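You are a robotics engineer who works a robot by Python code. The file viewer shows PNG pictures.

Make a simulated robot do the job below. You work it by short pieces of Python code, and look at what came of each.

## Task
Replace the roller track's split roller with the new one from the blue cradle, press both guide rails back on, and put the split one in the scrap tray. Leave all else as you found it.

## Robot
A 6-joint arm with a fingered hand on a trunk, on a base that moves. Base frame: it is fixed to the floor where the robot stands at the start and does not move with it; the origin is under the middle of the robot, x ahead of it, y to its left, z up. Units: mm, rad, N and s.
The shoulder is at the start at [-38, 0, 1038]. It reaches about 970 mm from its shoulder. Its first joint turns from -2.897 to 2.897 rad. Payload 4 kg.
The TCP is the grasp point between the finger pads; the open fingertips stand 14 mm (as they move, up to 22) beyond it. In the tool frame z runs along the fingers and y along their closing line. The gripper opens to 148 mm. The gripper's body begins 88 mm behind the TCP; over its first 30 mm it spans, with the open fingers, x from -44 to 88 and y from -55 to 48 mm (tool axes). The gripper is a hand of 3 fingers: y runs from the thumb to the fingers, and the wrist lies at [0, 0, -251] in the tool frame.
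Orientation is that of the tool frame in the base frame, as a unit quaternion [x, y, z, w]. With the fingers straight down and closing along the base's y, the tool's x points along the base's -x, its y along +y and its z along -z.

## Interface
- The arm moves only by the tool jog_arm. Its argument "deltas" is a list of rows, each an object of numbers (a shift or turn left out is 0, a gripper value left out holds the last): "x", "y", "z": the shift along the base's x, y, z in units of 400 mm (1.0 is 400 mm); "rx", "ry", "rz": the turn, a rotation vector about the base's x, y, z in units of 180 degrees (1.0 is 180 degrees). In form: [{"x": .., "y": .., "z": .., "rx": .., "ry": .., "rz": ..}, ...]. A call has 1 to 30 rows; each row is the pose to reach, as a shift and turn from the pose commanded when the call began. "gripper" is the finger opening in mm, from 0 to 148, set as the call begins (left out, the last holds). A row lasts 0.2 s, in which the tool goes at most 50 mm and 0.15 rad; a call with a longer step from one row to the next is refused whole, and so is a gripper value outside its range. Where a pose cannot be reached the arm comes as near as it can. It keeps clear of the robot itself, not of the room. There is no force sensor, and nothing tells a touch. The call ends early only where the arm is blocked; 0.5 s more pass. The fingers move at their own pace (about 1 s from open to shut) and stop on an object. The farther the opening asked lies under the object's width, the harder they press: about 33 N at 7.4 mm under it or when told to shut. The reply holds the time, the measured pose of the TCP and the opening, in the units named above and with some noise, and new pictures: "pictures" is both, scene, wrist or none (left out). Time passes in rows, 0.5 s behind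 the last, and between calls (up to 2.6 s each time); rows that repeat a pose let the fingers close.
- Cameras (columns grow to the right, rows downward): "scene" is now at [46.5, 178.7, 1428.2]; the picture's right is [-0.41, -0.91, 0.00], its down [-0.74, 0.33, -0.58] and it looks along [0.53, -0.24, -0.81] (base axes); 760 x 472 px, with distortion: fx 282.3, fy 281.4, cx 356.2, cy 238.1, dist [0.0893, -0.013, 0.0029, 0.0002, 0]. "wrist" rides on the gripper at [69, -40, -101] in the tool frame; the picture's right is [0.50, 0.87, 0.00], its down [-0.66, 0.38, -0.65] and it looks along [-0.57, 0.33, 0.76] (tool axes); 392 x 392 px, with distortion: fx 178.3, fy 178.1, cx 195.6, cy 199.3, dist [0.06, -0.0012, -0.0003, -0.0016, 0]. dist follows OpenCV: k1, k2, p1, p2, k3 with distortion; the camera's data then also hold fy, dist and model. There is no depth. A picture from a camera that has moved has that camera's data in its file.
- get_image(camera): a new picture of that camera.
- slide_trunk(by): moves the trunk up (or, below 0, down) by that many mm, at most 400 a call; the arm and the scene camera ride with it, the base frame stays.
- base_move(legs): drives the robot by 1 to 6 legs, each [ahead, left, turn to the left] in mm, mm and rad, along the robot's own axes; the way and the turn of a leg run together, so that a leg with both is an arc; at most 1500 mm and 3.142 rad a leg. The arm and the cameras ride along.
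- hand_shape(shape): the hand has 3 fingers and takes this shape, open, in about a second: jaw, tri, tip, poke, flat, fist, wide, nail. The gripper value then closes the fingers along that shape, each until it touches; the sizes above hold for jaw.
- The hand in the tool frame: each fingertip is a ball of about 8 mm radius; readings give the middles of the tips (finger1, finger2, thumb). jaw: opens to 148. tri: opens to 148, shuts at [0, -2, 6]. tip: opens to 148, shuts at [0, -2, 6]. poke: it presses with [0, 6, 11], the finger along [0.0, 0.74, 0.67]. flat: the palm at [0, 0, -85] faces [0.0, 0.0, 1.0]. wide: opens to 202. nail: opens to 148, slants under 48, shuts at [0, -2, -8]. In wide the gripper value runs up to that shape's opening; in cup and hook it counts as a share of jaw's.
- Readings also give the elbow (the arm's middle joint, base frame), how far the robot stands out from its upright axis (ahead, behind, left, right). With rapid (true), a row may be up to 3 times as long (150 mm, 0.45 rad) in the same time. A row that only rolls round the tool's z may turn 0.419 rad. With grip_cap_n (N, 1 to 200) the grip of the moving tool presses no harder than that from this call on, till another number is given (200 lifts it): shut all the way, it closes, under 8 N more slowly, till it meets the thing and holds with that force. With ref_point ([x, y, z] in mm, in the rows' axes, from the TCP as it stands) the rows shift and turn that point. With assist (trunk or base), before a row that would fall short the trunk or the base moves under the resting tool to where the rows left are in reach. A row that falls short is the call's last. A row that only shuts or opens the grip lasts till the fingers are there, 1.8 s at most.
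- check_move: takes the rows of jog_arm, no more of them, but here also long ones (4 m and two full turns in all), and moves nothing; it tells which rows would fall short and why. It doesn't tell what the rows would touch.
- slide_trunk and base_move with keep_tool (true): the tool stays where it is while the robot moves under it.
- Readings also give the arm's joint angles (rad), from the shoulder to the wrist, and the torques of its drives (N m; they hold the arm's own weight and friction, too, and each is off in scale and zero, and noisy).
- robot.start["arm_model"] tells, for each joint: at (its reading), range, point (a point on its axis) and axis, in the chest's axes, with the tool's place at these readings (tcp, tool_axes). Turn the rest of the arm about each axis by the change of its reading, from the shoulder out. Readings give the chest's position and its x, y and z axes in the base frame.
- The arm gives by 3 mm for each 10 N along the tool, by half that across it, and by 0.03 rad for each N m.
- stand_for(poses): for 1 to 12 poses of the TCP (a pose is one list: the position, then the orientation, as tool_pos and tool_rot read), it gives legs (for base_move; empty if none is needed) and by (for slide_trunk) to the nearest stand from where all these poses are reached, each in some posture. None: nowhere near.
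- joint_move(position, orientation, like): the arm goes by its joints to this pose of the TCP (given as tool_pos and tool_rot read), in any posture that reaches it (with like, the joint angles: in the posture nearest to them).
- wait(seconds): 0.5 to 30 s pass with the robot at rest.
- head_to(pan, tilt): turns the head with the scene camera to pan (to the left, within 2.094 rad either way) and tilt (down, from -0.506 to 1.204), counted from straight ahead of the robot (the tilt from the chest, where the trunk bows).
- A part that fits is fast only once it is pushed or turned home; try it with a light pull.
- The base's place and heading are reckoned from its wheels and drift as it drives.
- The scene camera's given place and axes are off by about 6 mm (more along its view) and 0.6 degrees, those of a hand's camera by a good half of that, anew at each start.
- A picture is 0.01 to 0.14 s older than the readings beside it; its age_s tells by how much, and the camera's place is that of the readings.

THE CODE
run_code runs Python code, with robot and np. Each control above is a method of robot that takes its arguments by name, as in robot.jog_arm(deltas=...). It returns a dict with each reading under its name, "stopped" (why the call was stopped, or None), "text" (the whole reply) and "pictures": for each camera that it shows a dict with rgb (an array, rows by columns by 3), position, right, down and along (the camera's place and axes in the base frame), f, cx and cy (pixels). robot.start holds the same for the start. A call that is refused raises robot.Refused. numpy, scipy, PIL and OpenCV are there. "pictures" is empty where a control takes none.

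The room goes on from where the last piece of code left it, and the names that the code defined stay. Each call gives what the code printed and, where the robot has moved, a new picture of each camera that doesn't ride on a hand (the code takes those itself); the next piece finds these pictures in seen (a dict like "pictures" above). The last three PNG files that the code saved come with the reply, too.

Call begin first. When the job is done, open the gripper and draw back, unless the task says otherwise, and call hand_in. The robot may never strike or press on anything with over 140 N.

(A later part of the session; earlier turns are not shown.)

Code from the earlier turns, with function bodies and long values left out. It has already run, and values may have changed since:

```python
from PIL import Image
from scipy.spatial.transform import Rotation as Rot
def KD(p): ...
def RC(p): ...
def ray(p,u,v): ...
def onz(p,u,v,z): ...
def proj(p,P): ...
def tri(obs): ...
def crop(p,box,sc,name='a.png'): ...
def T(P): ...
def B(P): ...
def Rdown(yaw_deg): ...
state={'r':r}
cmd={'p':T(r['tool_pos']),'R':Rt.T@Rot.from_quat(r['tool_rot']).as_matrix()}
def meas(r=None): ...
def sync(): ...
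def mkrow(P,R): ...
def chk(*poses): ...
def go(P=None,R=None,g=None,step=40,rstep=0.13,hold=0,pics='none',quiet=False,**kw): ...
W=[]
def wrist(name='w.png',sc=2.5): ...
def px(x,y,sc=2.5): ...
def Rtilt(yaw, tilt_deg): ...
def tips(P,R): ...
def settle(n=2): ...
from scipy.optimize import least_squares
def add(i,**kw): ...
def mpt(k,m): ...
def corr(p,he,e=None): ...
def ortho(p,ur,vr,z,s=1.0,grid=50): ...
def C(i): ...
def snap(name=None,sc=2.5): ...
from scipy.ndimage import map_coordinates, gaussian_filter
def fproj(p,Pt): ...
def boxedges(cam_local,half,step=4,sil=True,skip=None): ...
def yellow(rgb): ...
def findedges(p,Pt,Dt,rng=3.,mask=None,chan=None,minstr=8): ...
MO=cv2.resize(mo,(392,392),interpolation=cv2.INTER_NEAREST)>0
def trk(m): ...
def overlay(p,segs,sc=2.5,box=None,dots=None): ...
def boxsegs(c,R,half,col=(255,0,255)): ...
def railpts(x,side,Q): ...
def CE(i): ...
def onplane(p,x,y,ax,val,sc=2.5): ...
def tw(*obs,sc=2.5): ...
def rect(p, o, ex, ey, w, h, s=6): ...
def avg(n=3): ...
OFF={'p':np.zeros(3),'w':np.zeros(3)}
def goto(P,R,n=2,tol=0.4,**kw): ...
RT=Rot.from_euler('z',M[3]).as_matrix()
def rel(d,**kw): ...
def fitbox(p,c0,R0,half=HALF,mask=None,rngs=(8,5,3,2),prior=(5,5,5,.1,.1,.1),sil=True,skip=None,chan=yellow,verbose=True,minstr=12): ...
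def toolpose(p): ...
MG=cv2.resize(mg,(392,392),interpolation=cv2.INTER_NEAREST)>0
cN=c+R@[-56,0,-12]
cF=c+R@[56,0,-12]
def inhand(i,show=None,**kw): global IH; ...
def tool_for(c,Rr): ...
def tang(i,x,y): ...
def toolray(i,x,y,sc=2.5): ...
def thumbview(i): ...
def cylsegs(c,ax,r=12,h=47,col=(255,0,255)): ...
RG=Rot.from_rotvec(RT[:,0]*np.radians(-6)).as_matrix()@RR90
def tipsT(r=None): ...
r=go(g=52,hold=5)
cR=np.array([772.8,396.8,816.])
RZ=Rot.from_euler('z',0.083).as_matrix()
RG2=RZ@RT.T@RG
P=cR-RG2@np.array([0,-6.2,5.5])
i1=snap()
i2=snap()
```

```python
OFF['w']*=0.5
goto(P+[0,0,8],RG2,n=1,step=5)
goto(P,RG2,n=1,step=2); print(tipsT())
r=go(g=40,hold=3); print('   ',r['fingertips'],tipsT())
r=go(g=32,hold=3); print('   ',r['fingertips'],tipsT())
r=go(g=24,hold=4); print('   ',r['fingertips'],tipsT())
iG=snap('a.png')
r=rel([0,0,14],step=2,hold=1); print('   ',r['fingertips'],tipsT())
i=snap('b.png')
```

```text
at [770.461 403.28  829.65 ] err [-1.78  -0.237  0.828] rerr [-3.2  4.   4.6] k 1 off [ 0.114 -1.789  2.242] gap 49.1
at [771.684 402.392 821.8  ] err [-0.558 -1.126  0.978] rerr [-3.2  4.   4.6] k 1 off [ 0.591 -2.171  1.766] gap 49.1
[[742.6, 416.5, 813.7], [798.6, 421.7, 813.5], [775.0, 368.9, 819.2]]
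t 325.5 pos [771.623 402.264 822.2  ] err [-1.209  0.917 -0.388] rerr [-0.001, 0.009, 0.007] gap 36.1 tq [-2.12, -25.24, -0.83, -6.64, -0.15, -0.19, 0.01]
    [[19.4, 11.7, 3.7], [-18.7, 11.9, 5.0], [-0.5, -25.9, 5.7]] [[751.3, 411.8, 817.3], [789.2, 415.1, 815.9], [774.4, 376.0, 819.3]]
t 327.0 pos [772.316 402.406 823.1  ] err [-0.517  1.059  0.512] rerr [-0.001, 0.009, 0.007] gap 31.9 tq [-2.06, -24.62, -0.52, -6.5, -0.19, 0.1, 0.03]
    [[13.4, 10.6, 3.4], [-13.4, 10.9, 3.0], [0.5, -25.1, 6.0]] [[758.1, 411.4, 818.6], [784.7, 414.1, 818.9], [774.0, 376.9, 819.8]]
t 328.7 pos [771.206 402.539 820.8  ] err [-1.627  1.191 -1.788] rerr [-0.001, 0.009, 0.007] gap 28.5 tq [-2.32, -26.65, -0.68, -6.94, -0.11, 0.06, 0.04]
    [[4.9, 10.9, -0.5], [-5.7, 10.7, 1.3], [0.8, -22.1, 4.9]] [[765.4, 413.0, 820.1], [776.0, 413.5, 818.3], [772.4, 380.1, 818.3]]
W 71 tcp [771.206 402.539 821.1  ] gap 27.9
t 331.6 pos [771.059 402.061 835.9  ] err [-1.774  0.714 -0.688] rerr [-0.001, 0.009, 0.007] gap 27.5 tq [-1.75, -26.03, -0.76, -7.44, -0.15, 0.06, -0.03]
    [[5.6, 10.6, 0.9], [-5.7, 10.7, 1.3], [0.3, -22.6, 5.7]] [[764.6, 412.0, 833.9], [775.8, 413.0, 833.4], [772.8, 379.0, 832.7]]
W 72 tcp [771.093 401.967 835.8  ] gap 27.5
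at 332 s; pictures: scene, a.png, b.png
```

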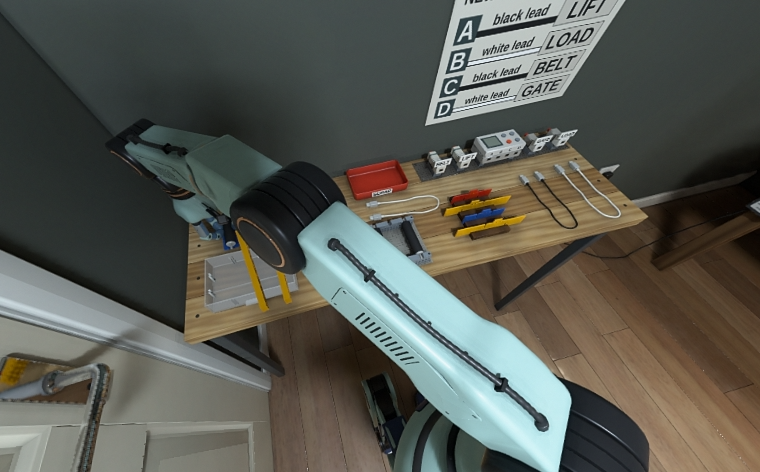

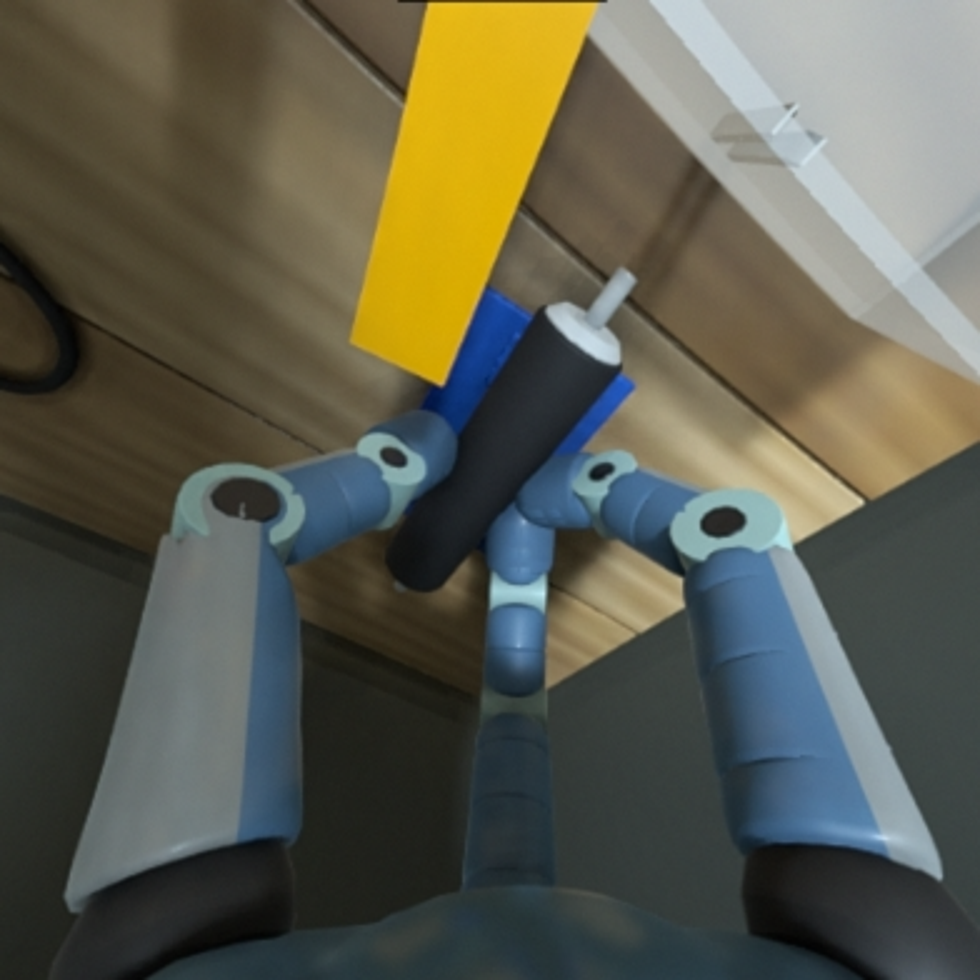

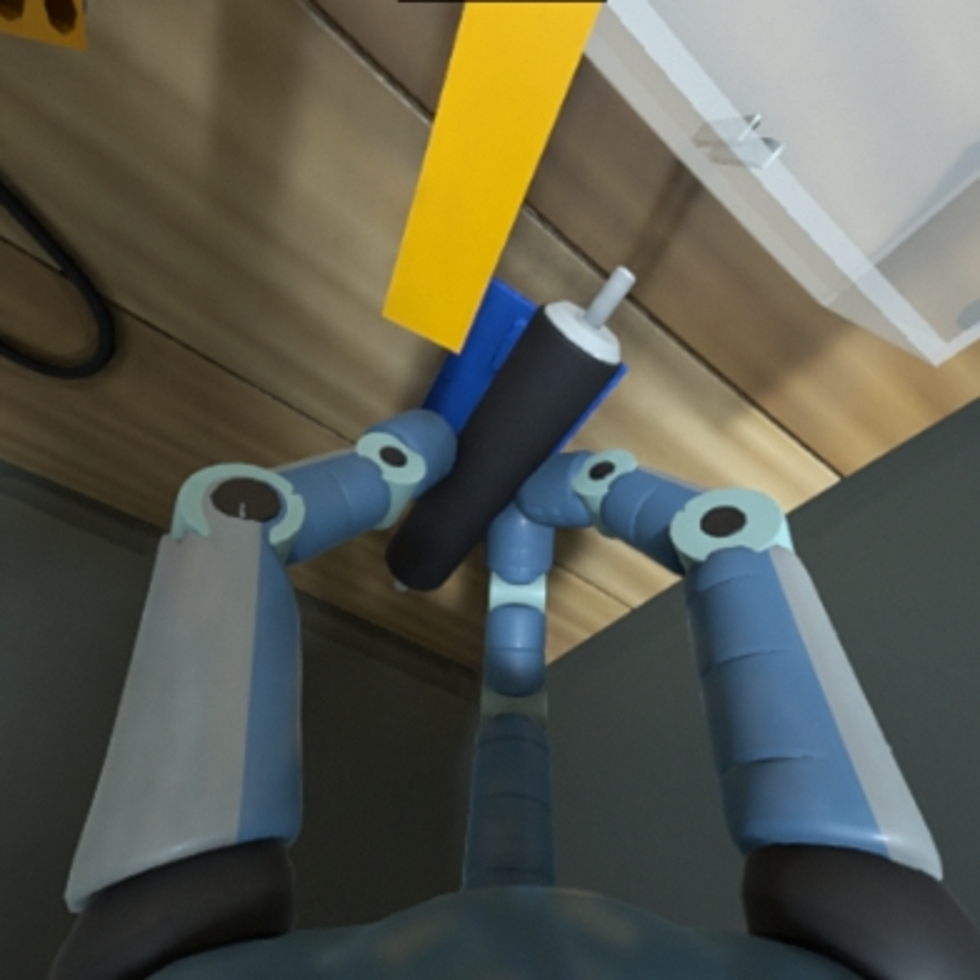

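```python
rel([0,0,85],step=10,quiet=True)
go([680,180,920],RG,step=25,quiet=True)
go([622.5,8,890],RG,step=25,quiet=True)
goto([622.5,8,850],RG,n=2,step=8); i=snap(); print(state['r']['fingertips'])
def strip(ii,box,sc):
    return Image.fromarray(np.hstack([np.array(Image.fromarray(W[k]['rgb']).crop(box).resize((int((box[2]-box[0])*sc),int((box[3]-box[1])*sc)),Image.BICUBIC)) for k in ii]))
strip([62,63,i],(140,85,275,250),4.4).save('a.png')
Image.fromarray(W[i]['rgb']).resize((980,980),Image.BICUBIC).save('b.png')
```

```text
at [622.517   8.323 849.9  ] err [ 0.017  0.323 -0.1  ] rerr [-5.1  1.2 -0.8] k 2 off [ 3.619 -1.415  0.461] gap 27.5
W 73 tcp [622.469   8.307 849.9  ] gap 27.5
[[5.6, 10.6, 0.9], [-5.7, 10.7, 1.3], [0.3, -22.6, 5.7]]
at 344 s; pictures: scene, a.png, b.png
```

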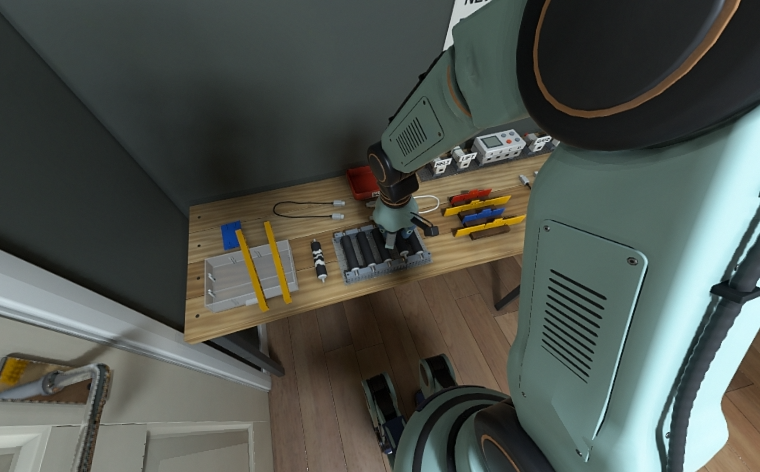

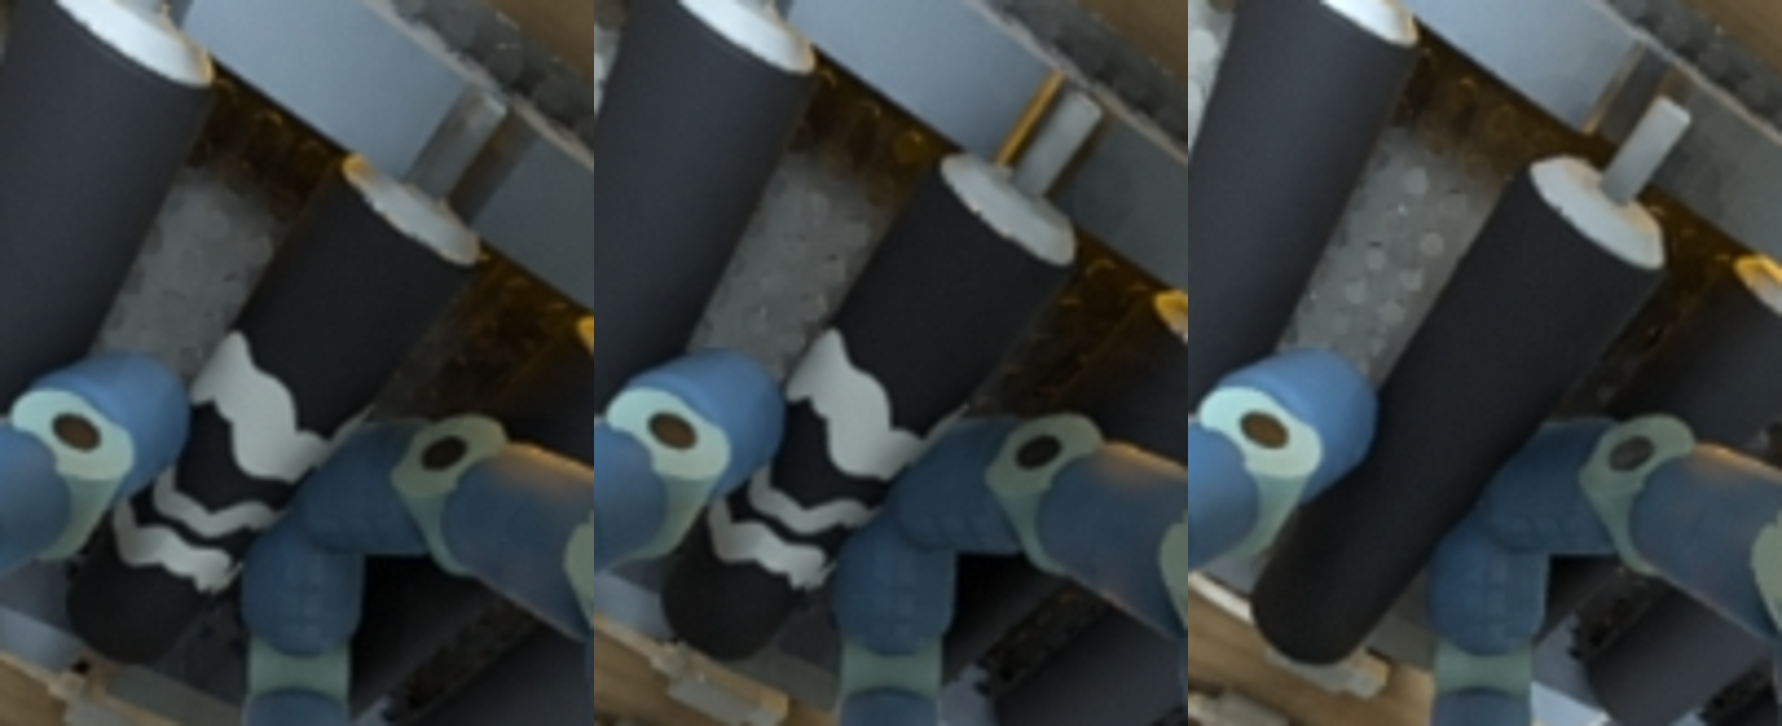

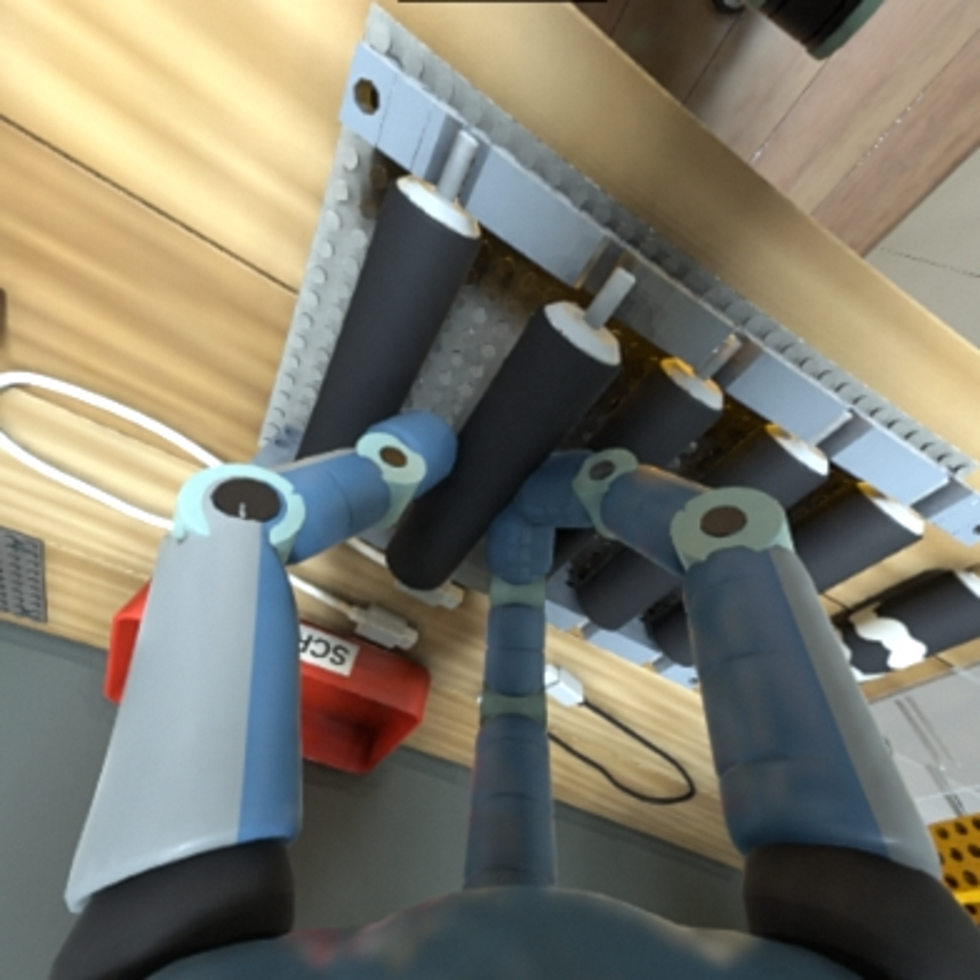

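```python
def creep(P,R,dz=1.5,lim=1.5,gain=0.6):
    # step down to P[2], steering xy from the readings; stop on resistance
    P=np.array(P,float)
    while True:
        mp,_=meas(); 
        if mp[2]<=P[2]+0.4: return True
        d=np.r_[np.clip((P-mp)[:2]*gain,-0.8,0.8),-min(dz,mp[2]-P[2])]
        r=rel(d,hold=1,quiet=True); mp,_=meas(); lag=mp[2]-cmd['p'][2]
        print(mp,'lag %.1f'%lag,r['joint torques'],r['finger_gap'])
        if lag>lim: return False
creep([622.2,7.8,838],RG,dz=2.5); i=snap()
strip([62,63,i],(140,85,275,250),4.4).save('a.png')
```

```text
[624.569   7.786 846.9  ] lag -1.1 [-0.12, -15.29, -0.47, -4.27, -0.15, -0.12, 0.01] 27.5
[623.189   8.671 844.6  ] lag -0.9 [0.29, -15.98, -0.73, -4.42, -0.15, -0.05, 0.06] 27.5
[622.958   6.357 841.4  ] lag -1.6 [0.86, -16.16, -0.47, -5.35, -0.28, -0.37, 0.06] 27.5
[622.687   7.11  839.1  ] lag -1.4 [0.4, -15.68, -0.66, -4.5, -0.12, -0.07, 0.04] 27.5
[623.09    7.467 837.5  ] lag -1.9 [0.49, -15.64, -0.39, -4.74, -0.09, -0.12, 0.02] 27.5
W 74 tcp [622.996   7.433 837.5  ] gap 27.5
at 347 s; pictures: scene, a.png
```

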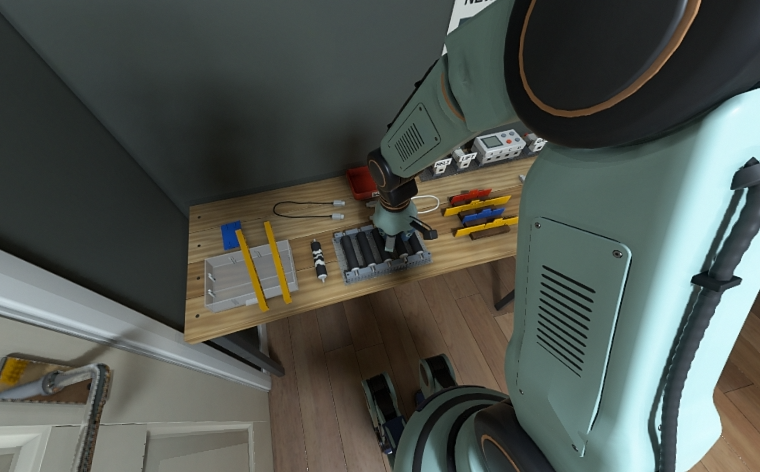

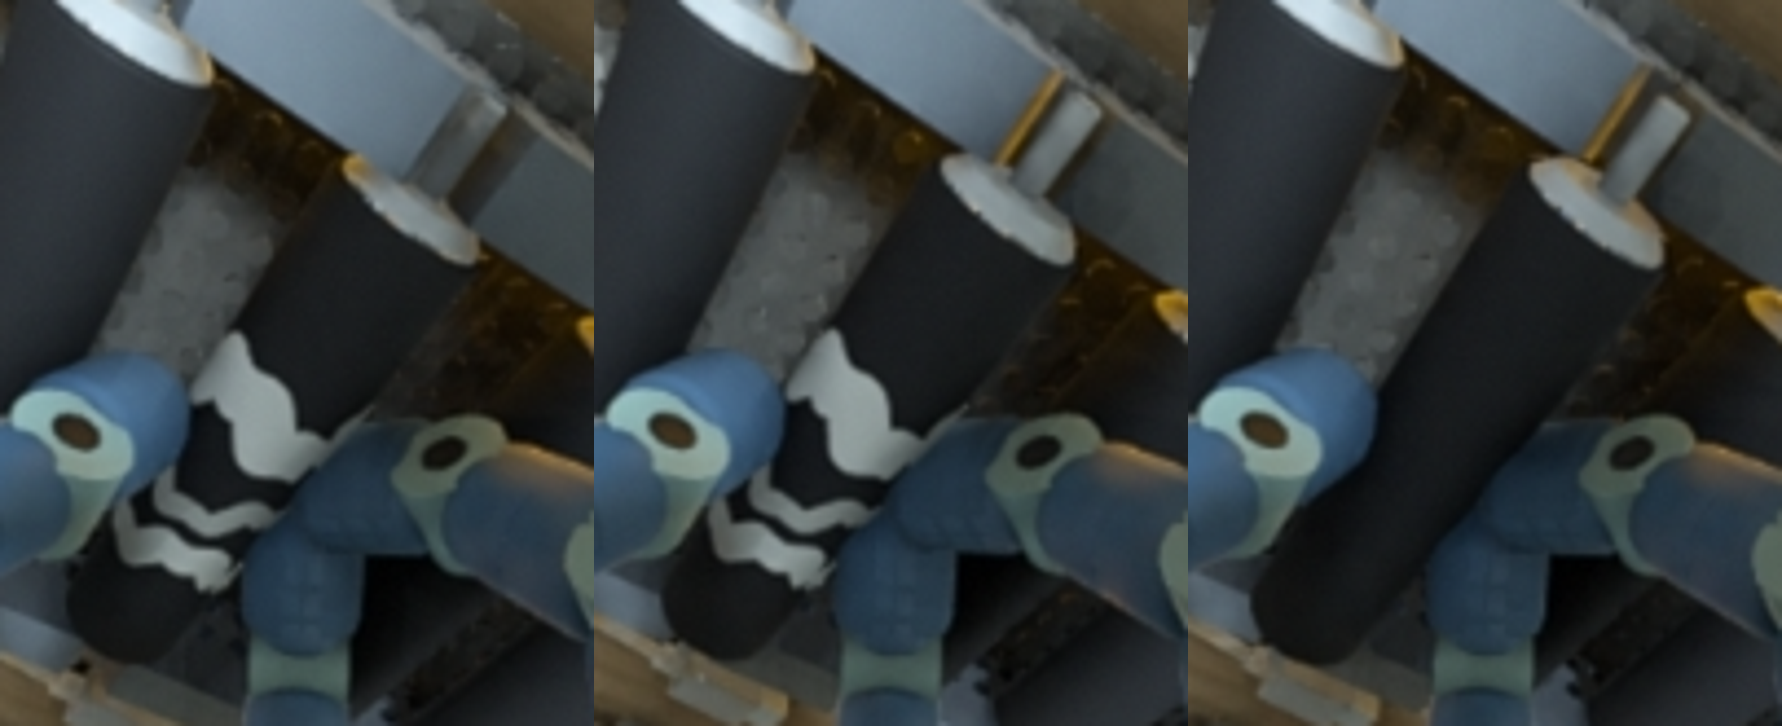

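```python
creep([622.3,7.5,829],RG,dz=1.5,lim=0.6); i=snap()
strip([62,74,i],(140,85,275,250),4.4).save('a.png')
```

```text
[623.053   9.048 837.   ] lag -0.9 [0.35, -15.77, -1.07, -4.82, -0.21, -0.07, 0.02] 27.5
[622.811   5.879 835.6  ] lag -0.8 [1.24, -16.25, -0.39, -4.45, -0.04, 0.04, 0.01] 27.5
[621.193   7.423 834.3  ] lag -0.6 [0.74, -15.45, -0.62, -4.83, -0.04, 0.09, 0.04] 27.5
[621.475   7.524 832.6  ] lag -0.8 [0.45, -15.4, -0.7, -4.67, -0.1, -0.1, 0.02] 27.5
[621.968   6.745 832.1  ] lag 0.2 [0.85, -15.98, -0.37, -4.01, 0.0, -0.07, -0.01] 27.5
[621.961   7.061 832.   ] lag 1.6 [0.16, -14.86, -0.51, -4.16, 0.24, -0.31, -0.02] 27.5
W 75 tcp [621.934   6.839 831.8  ] gap 27.5
at 351 s; pictures: scene, a.png
```

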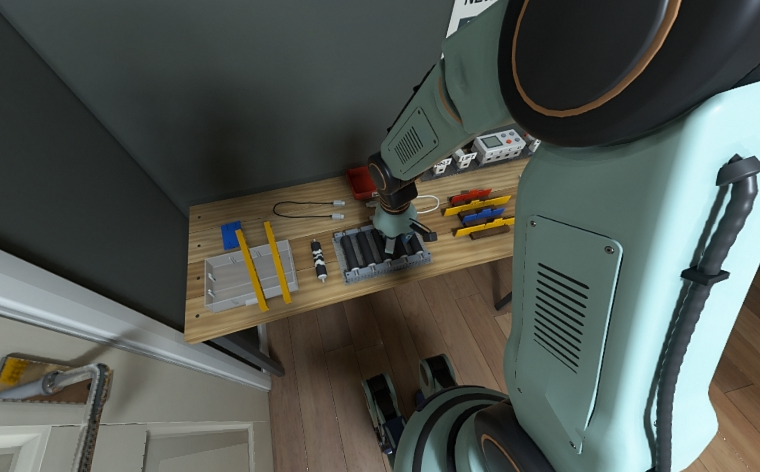

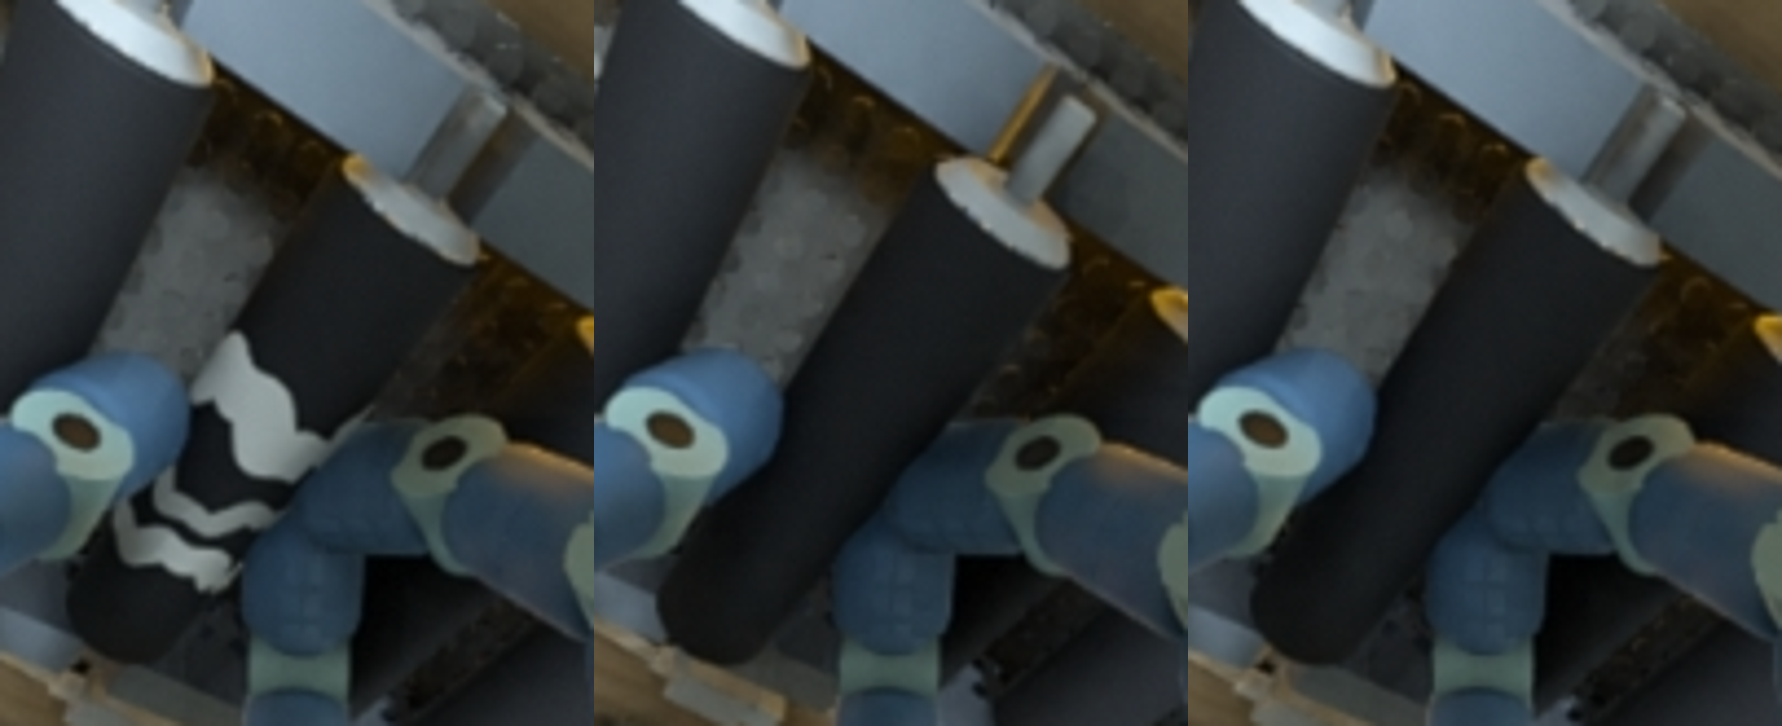

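```python
r=rel([0,0.5,1.5],g=40,hold=5); print(r['fingertips'],tipsT())
rel([0,0,14],step=2,hold=1); rel([0,0,40],step=10,quiet=True)
go([640,42,890],Rdown(60),g=148,hold=3,quiet=True); iA2=snap('a.png')
go([622,-20,885],Rdown(140),hold=3,quiet=True); iB2=snap('b.png')
```

```text
t 352.8 pos [622.337   7.196 833.8  ] err [-1.663 -0.809  1.939] rerr [0.009, 0.004, 0.0] gap 41.5 tq [-1.98, -12.81, -0.56, -4.05, 0.7, -0.56, -0.01]
[[28.9, 13.3, 7.2], [-29.8, 13.7, 6.0], [0.3, -27.8, 6.5]] [[593.4, 19.6, 825.2], [652.1, 20.2, 826.4], [622.1, -21.1, 830.3]]
t 354.9 pos [622.095  10.828 844.6  ] err [-1.905  2.823 -1.261] rerr [0.004, 0.007, 0.002] gap 40.8 tq [-0.01, -14.57, -0.79, -4.56, -0.12, -0.12, 0.09]
W 76 tcp [638.171  41.79  888.   ] gap 147.5
W 77 tcp [620.517 -17.898 883.1  ] gap 147.5
at 362 s; pictures: scene, a.png, b.png
```

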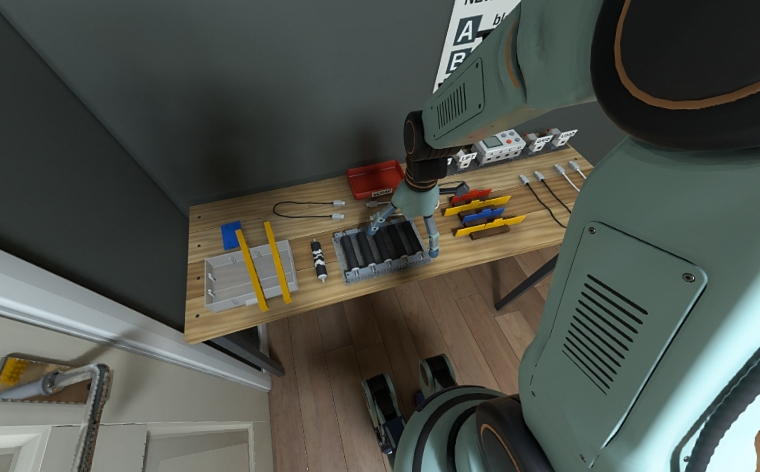

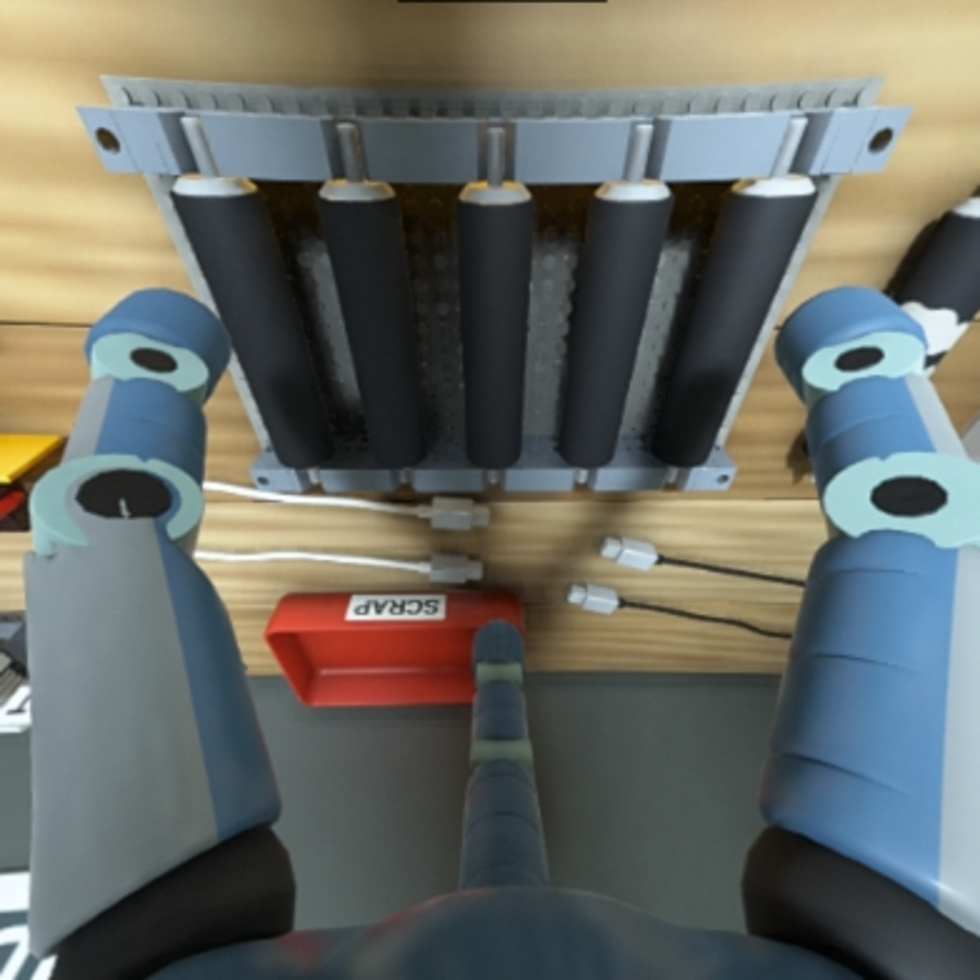

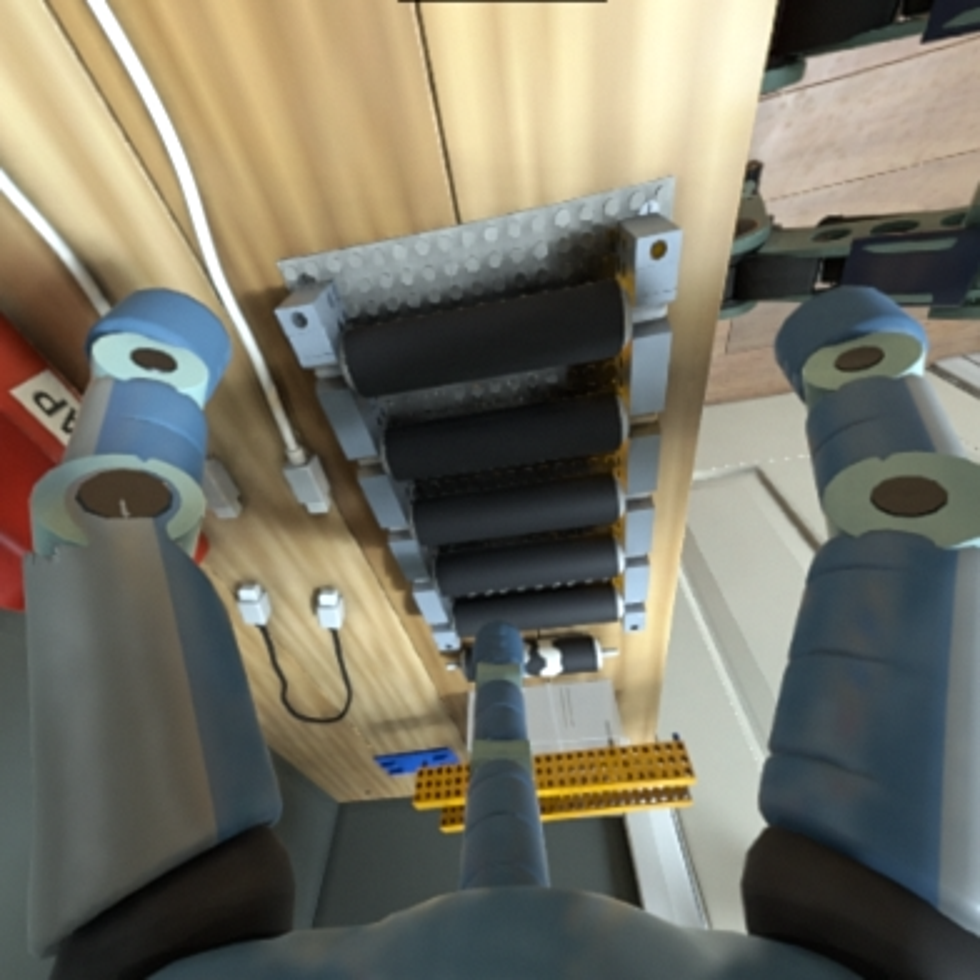

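```python
HALF2=np.array([6.2,104,12.])
def holes(p,c,R,mask):
    cam=(T(p['position'])-c)@R
    if abs(cam[0])<HALF2[0]+8: return np.zeros((0,3)),np.zeros((0,2)),np.zeros(0)
    sx=np.sign(cam[0])*HALF2[0]; img=p['rgb'].astype(float)[...,:2].mean(2)
    g=np.arange(-3.6,3.61,0.3); A,Bz=np.meshgrid(g,g); rr=np.hypot(A,Bz); Q=[];E=[];Wt=[]
    for y in np.arange(-100,101,8):
        for z in(-8,0,8):
            q=np.array([sx,y,z],float); a=fproj(p,c+(q+np.array([[0,0,0],[0,4,0],[0,0,4]]))@R.T)
            area=abs(np.linalg.det(a[1:]-a[0]))
            if a[0].min()<8 or a[0].max()>383 or area<5.5: continue
            o=np.zeros(2)
            for it in range(3):
                L=q+np.stack([0*A,A+o[0],Bz+o[1]],-1).reshape(-1,3); xy=fproj(p,c+L@R.T)
                if mask is not None and mask[np.clip(xy[:,1].astype(int),0,391),np.clip(xy[:,0].astype(int),0,391)].any(): o=None;break
                v=map_coordinates(img,[xy[:,1],xy[:,0]],order=1).reshape(A.shape)
                hi=np.percentile(v,85); lo=np.percentile(v[rr<2.4],35)
                if hi-lo<10: o=None;break
                w=np.clip((hi-v)/(hi-lo)*1.3-0.3,0,1)*(rr<3.6)
                o=o+np.array([(w*A).sum(),(w*Bz).sum()])/w.sum()
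            if o is None or np.abs(o).max()>3: continue
            Q.append(q);E.append(fproj(p,(c+R@(q+[0,o[0],o[1]]))[None])[0]);Wt.append(1)
    return np.array(Q).reshape(-1,3),np.array(E).reshape(-1,2),np.array(Wt)
def fitrail(ps,c0,R0,masks,rngs=(6,4,2.5,2),free=(1,1,1,1,1,1),verbose=True,show=None):
    if isinstance(ps,dict): ps=[ps];masks=[masks]
    x=np.zeros(6); f=lambda x:(c0+x[:3],Rot.from_rotvec(x[3:]).as_matrix()@R0)
    prior=np.array([5,5,5,.1,.1,.1])*np.maximum(free,1e-4)
    for k,rng in enumerate(rngs):
        c,R=f(x); O=[]
        for p,mask in zip(ps,masks):
            Q,D=boxedges((T(p['position'])-c)@R,HALF2,step=1.5)
            ok,e,n=findedges(p,c+Q@R.T,D@R.T,rng,mask,chan=yellow,minstr=12); Q,e,n,D=Q[ok],e[ok],n[ok],D[ok]
            sg=np.where(D[:,1]>0.5,0.9,0.5)
            H,HEp,_=holes(p,c,R,mask) if k>0 else (np.zeros((0,3)),np.zeros((0,2)),0)
            O.append((p,Q,e,n,sg,H,HEp))
        def res(x):
            c,R=f(x); r=[x/prior]
            for p,Q,e,n,sg,H,HEp in O:
                r.append(((fproj(p,c+Q@R.T)-e)*n).sum(1)/sg)
                if len(H): r.append(((fproj(p,c+H@R.T)-HEp)/0.5).ravel())
            return np.concatenate(r)
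        sol=least_squares(res,x,loss='cauchy',x_scale='jac',f_scale=max(0.7,rng/2.5)); x=sol.x
    c,R=f(x)
    if verbose: print('rail',c.round(2),'rot',(Rot.from_matrix(R@RT.T).as_rotvec()*1000).round(1),'n',[(len(o[1]),len(o[5])) for o in O],'med',(np.median(abs(sol.fun))).round(2),'pegs',(c+R@[0,100,-19]).round(1),(c+R@[0,-100,-19]).round(1))
    if show: overlay(ps[0],boxsegs(c,R,HALF2),dots=np.r_[O[0][2],O[0][6]]).save(show)
    return c,R
for i in (14,16,17): fitrail(C(i),cN,RT,MO if i==14 else MG,show='a.png')
for i in (15,35,36,37,38,39,40,41,42): fitrail(C(i),cF,RT,MO if i==15 else MG,show='b.png')
print(cN,cF)
```

```text
rail [566.31  40.03 843.1 ] rot [6.9 3.7 0.1] n [(324, 30)] med 0.14 pegs [566.1 140.2 824.8] [566.4 -59.8 823.4]
rail [565.49  41.91 843.47] rot [9.1 4.5 0.3] n [(225, 34)] med 0.23 pegs [565.2 142.1 825.4] [565.6 -57.9 823.6]
rail [566.39  42.25 842.69] rot [ 9.7 -7.9  0.8] n [(216, 31)] med 0.15 pegs [566.3 142.4 824.7] [566.8 -57.6 822.7]
rail [678.31  41.72 843.37] rot [ 13.6 -20.5   0.9] n [(314, 26)] med 0.15 pegs [678.4 142.  825.7] [679. -58. 823.]
rail [677.93  41.76 842.83] rot [ 12.1 -16.1   1.3] n [(203, 26)] med 0.17 pegs [677.9 142.  825. ] [678.5 -58.  822.6]
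rail [678.81  34.45 842.44] rot [ 31.9 -16.1   8.9] n [(217, 28)] med 0.23 pegs [678.  135.  826.6] [680.2 -64.9 820.3]
rail [677.68  41.62 842.74] rot [  9.1 -20.1   2.2] n [(221, 29)] med 0.14 pegs [677.7 141.8 824.6] [678.4 -58.2 822.8]
rail [678.01  41.2  842.99] rot [  7.7 -19.2   0.8] n [(218, 30)] med 0.18 pegs [678.1 141.3 824.8] [678.6 -58.6 823.2]
rail [677.31  41.13 843.18] rot [  8.5 -18.7   2. ] n [(214, 28)] med 0.14 pegs [677.3 141.3 825. ] [678.  -58.7 823.3]
rail [678.21  41.53 843.12] rot [  7.7 -16.2   0.6] n [(214, 31)] med 0.15 pegs [678.3 141.7 824.9] [678.8 -58.3 823.4]
rail [677.95  41.8  843.92] rot [ 10.2 -17.3   1.5] n [(224, 30)] med 0.16 pegs [678.  142.  825.9] [678.6 -58.  823.9]
rail [678.24  42.42 843.11] rot [  6.9 -20.5   2.2] n [(220, 29)] med 0.15 pegs [678.2 142.5 824.8] [679.  -57.4 823.4]
[566.357  41.434 842.066] [678.357  41.614 842.066]
at 362 s; pictures: a.png, b.png
```

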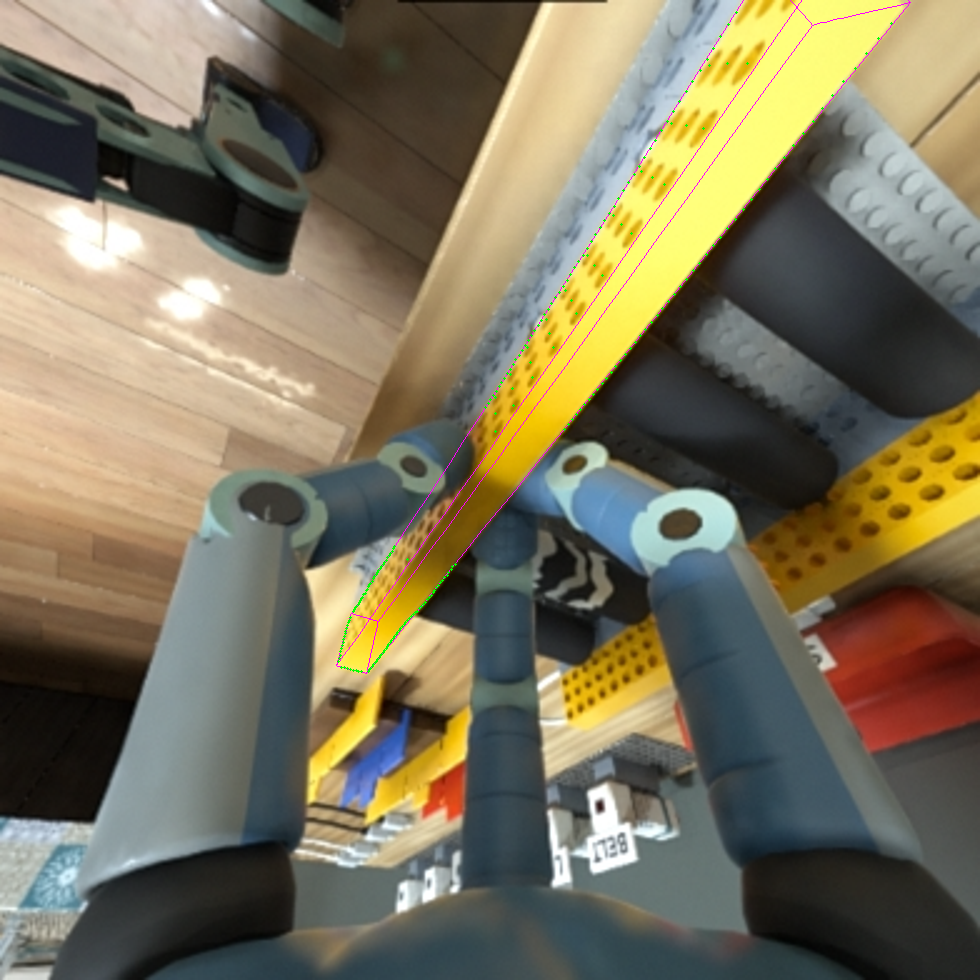

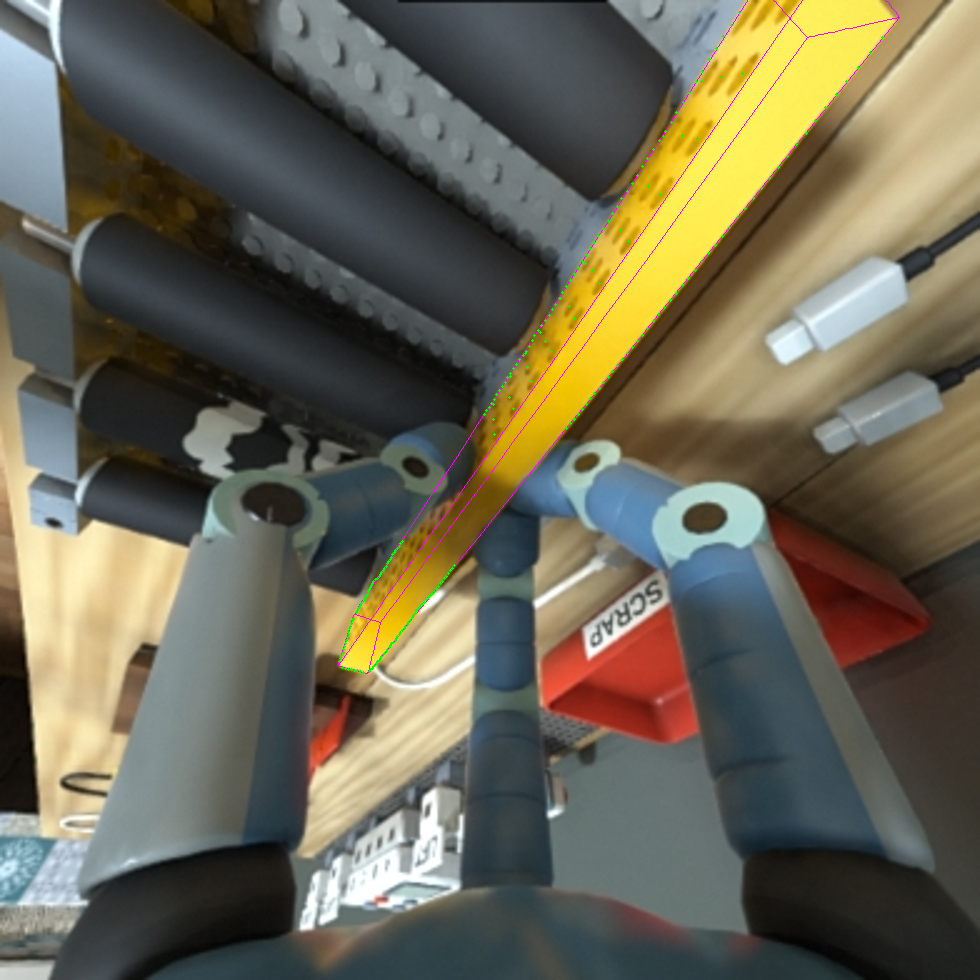

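```python
REF={'F':(np.array([678.05,41.8,843.1]),Rot.from_rotvec([.0085,-.019,.0017]).as_matrix()@RT),'N':(np.array([566.25,42.1,842.9]),Rot.from_rotvec([.0095,-.007,.0008]).as_matrix()@RT)}
go([630,100,950],Rdown(110),quiet=True)
go([632,292,925],Rdown(110),hold=3,quiet=True); i1=snap()
go([600,310,925],Rdown(75),hold=3,quiet=True); i2=snap()
c2,R2=fitrail([C(i1),C(i2)],np.array([631.5,285.5,856]),Rot.from_euler('z',1.66).as_matrix(),[MO,MO],show='a.png',free=(1,1,1,.1,.1,1))
c1,R1=fitrail([C(i2),C(i1)],np.array([630.5,343.5,856]),Rot.from_euler('z',1.753).as_matrix(),[MO,MO],show='b.png',free=(1,1,1,.1,.1,1))
```

```text
W 78 tcp [629.602 293.313 922.5  ] gap 147.4
W 79 tcp [597.467 310.88  923.   ] gap 147.4
rail [634.89 286.7  855.87] rot [  -3.2   -0.1 1662. ] n [(316, 35), (324, 0)] med 0.42 pegs [535.4 277.4 836.7] [734.5 295.9 837.1]
rail [630.86 345.37 854.59] rot [ 160.8 -138.9 1741.7] n [(308, 0), (293, 29)] med 0.28 pegs [531.9 331.2 835.6] [728.7 366.5 836.2]
at 369 s; pictures: scene, a.png, b.png
```

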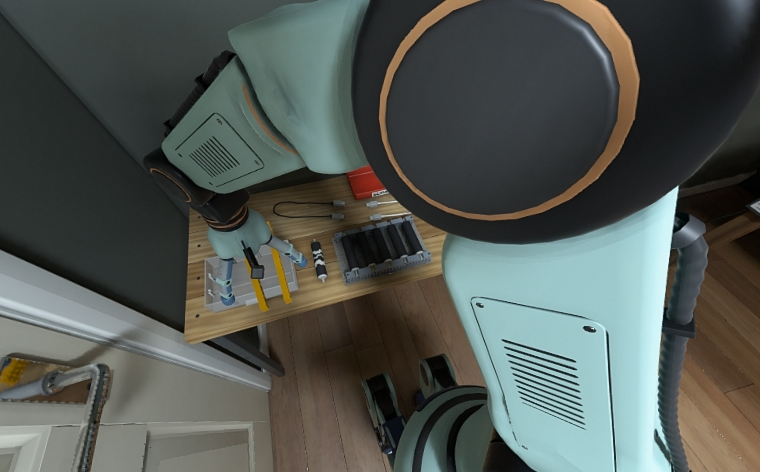

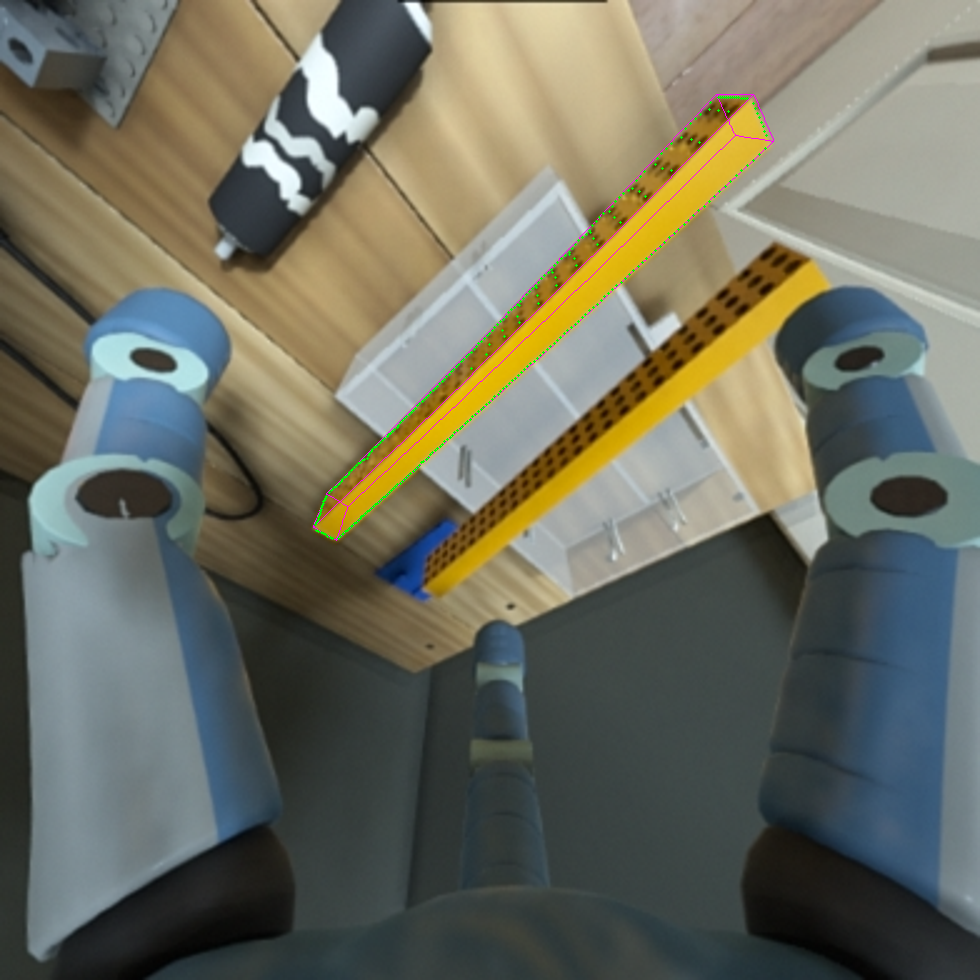

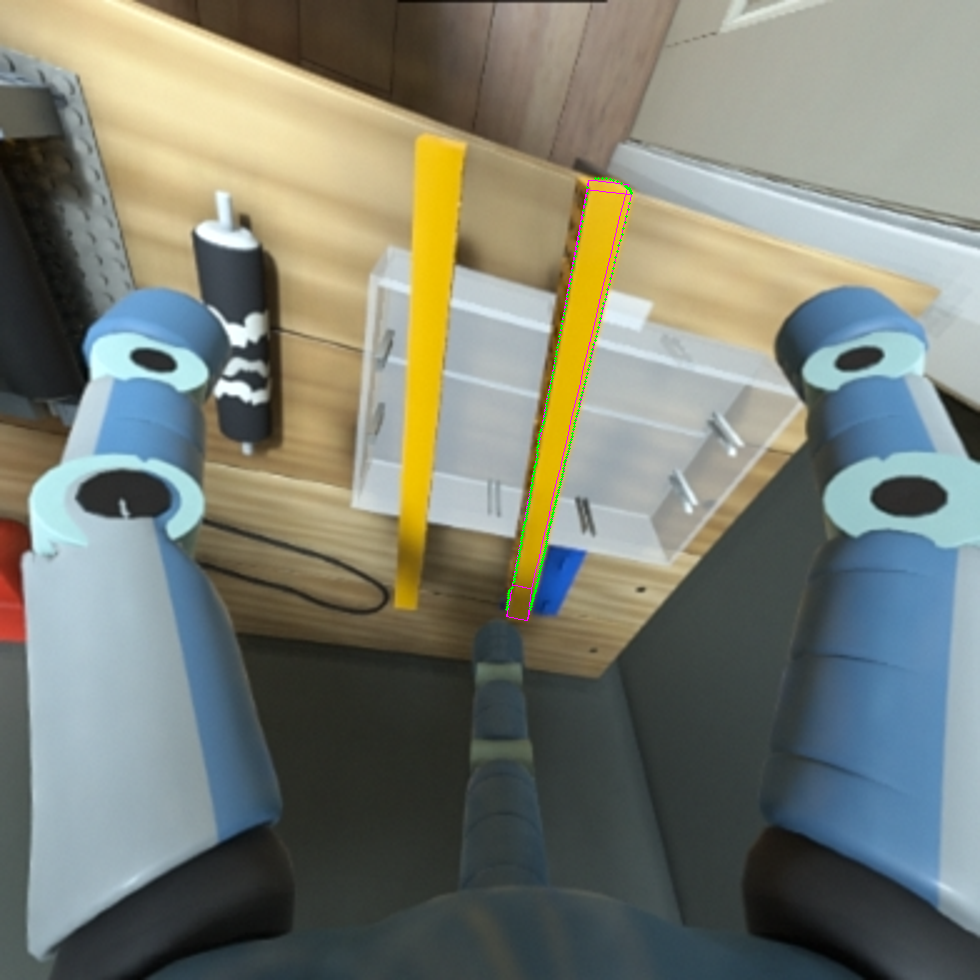

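```python
c2,R2=fitrail(C(i1),np.array([634.5,286.5,856]),Rot.from_euler('z',1.663).as_matrix(),MO,free=(1,1,.1,0,0,1))
c1,R1=fitrail(C(i1),np.array([631,343.5,856]),Rot.from_euler('z',1.753).as_matrix(),MO,free=(1,1,.1,0,0,1))
RH=R2@Rdown(0); P=c2-RH@np.array([-3,-5.5,7.]); print(P)
go(P+[0,0,45],RH,g=48,hold=2,quiet=True)
goto(P+[0,0,12],RH,n=1,step=8); goto(P,RH,n=1,step=4)
i=snap(); fitrail(C(i),c2,R2,MG,show='a.png'); print(tipsT())
```

```text
rail [635.01 287.43 854.06] rot [   0.    -0.  1662.3] n [(318, 34)] med 0.31 pegs [535.4 278.1 835.1] [734.6 296.7 835.1]
rail [631.35 343.95 855.12] rot [   0.    -0.  1751.4] n [(284, 47)] med 0.4 pegs [533.  325.8 836.1] [729.7 362.1 836.1]
[631.511 292.624 861.061]
at [631.66  293.202 873.4  ] err [0.15  0.579 0.339] rerr [-1.5 -2.4  5.2] k 1 off [ 2.95  -0.98   1.641] gap 48.2
at [631.56  292.741 859.9  ] err [ 0.05   0.118 -1.161] rerr [-3.9 -0.9 -4.8] k 1 off [ 2.592 -1.677  1.11 ] gap 48.2
W 80 tcp [631.513 292.724 859.9  ] gap 48.2
rail [633.65 287.54 856.68] rot [  12.8  -11.1 1661. ] n [(203, 31)] med 0.15 pegs [534.  278.6 837.7] [733.2 297.  837.6]
[[604.1, 306.2, 853.3], [658.1, 311.0, 853.5], [633.5, 261.4, 853.3]]
at 377 s; pictures: scene, a.png
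```

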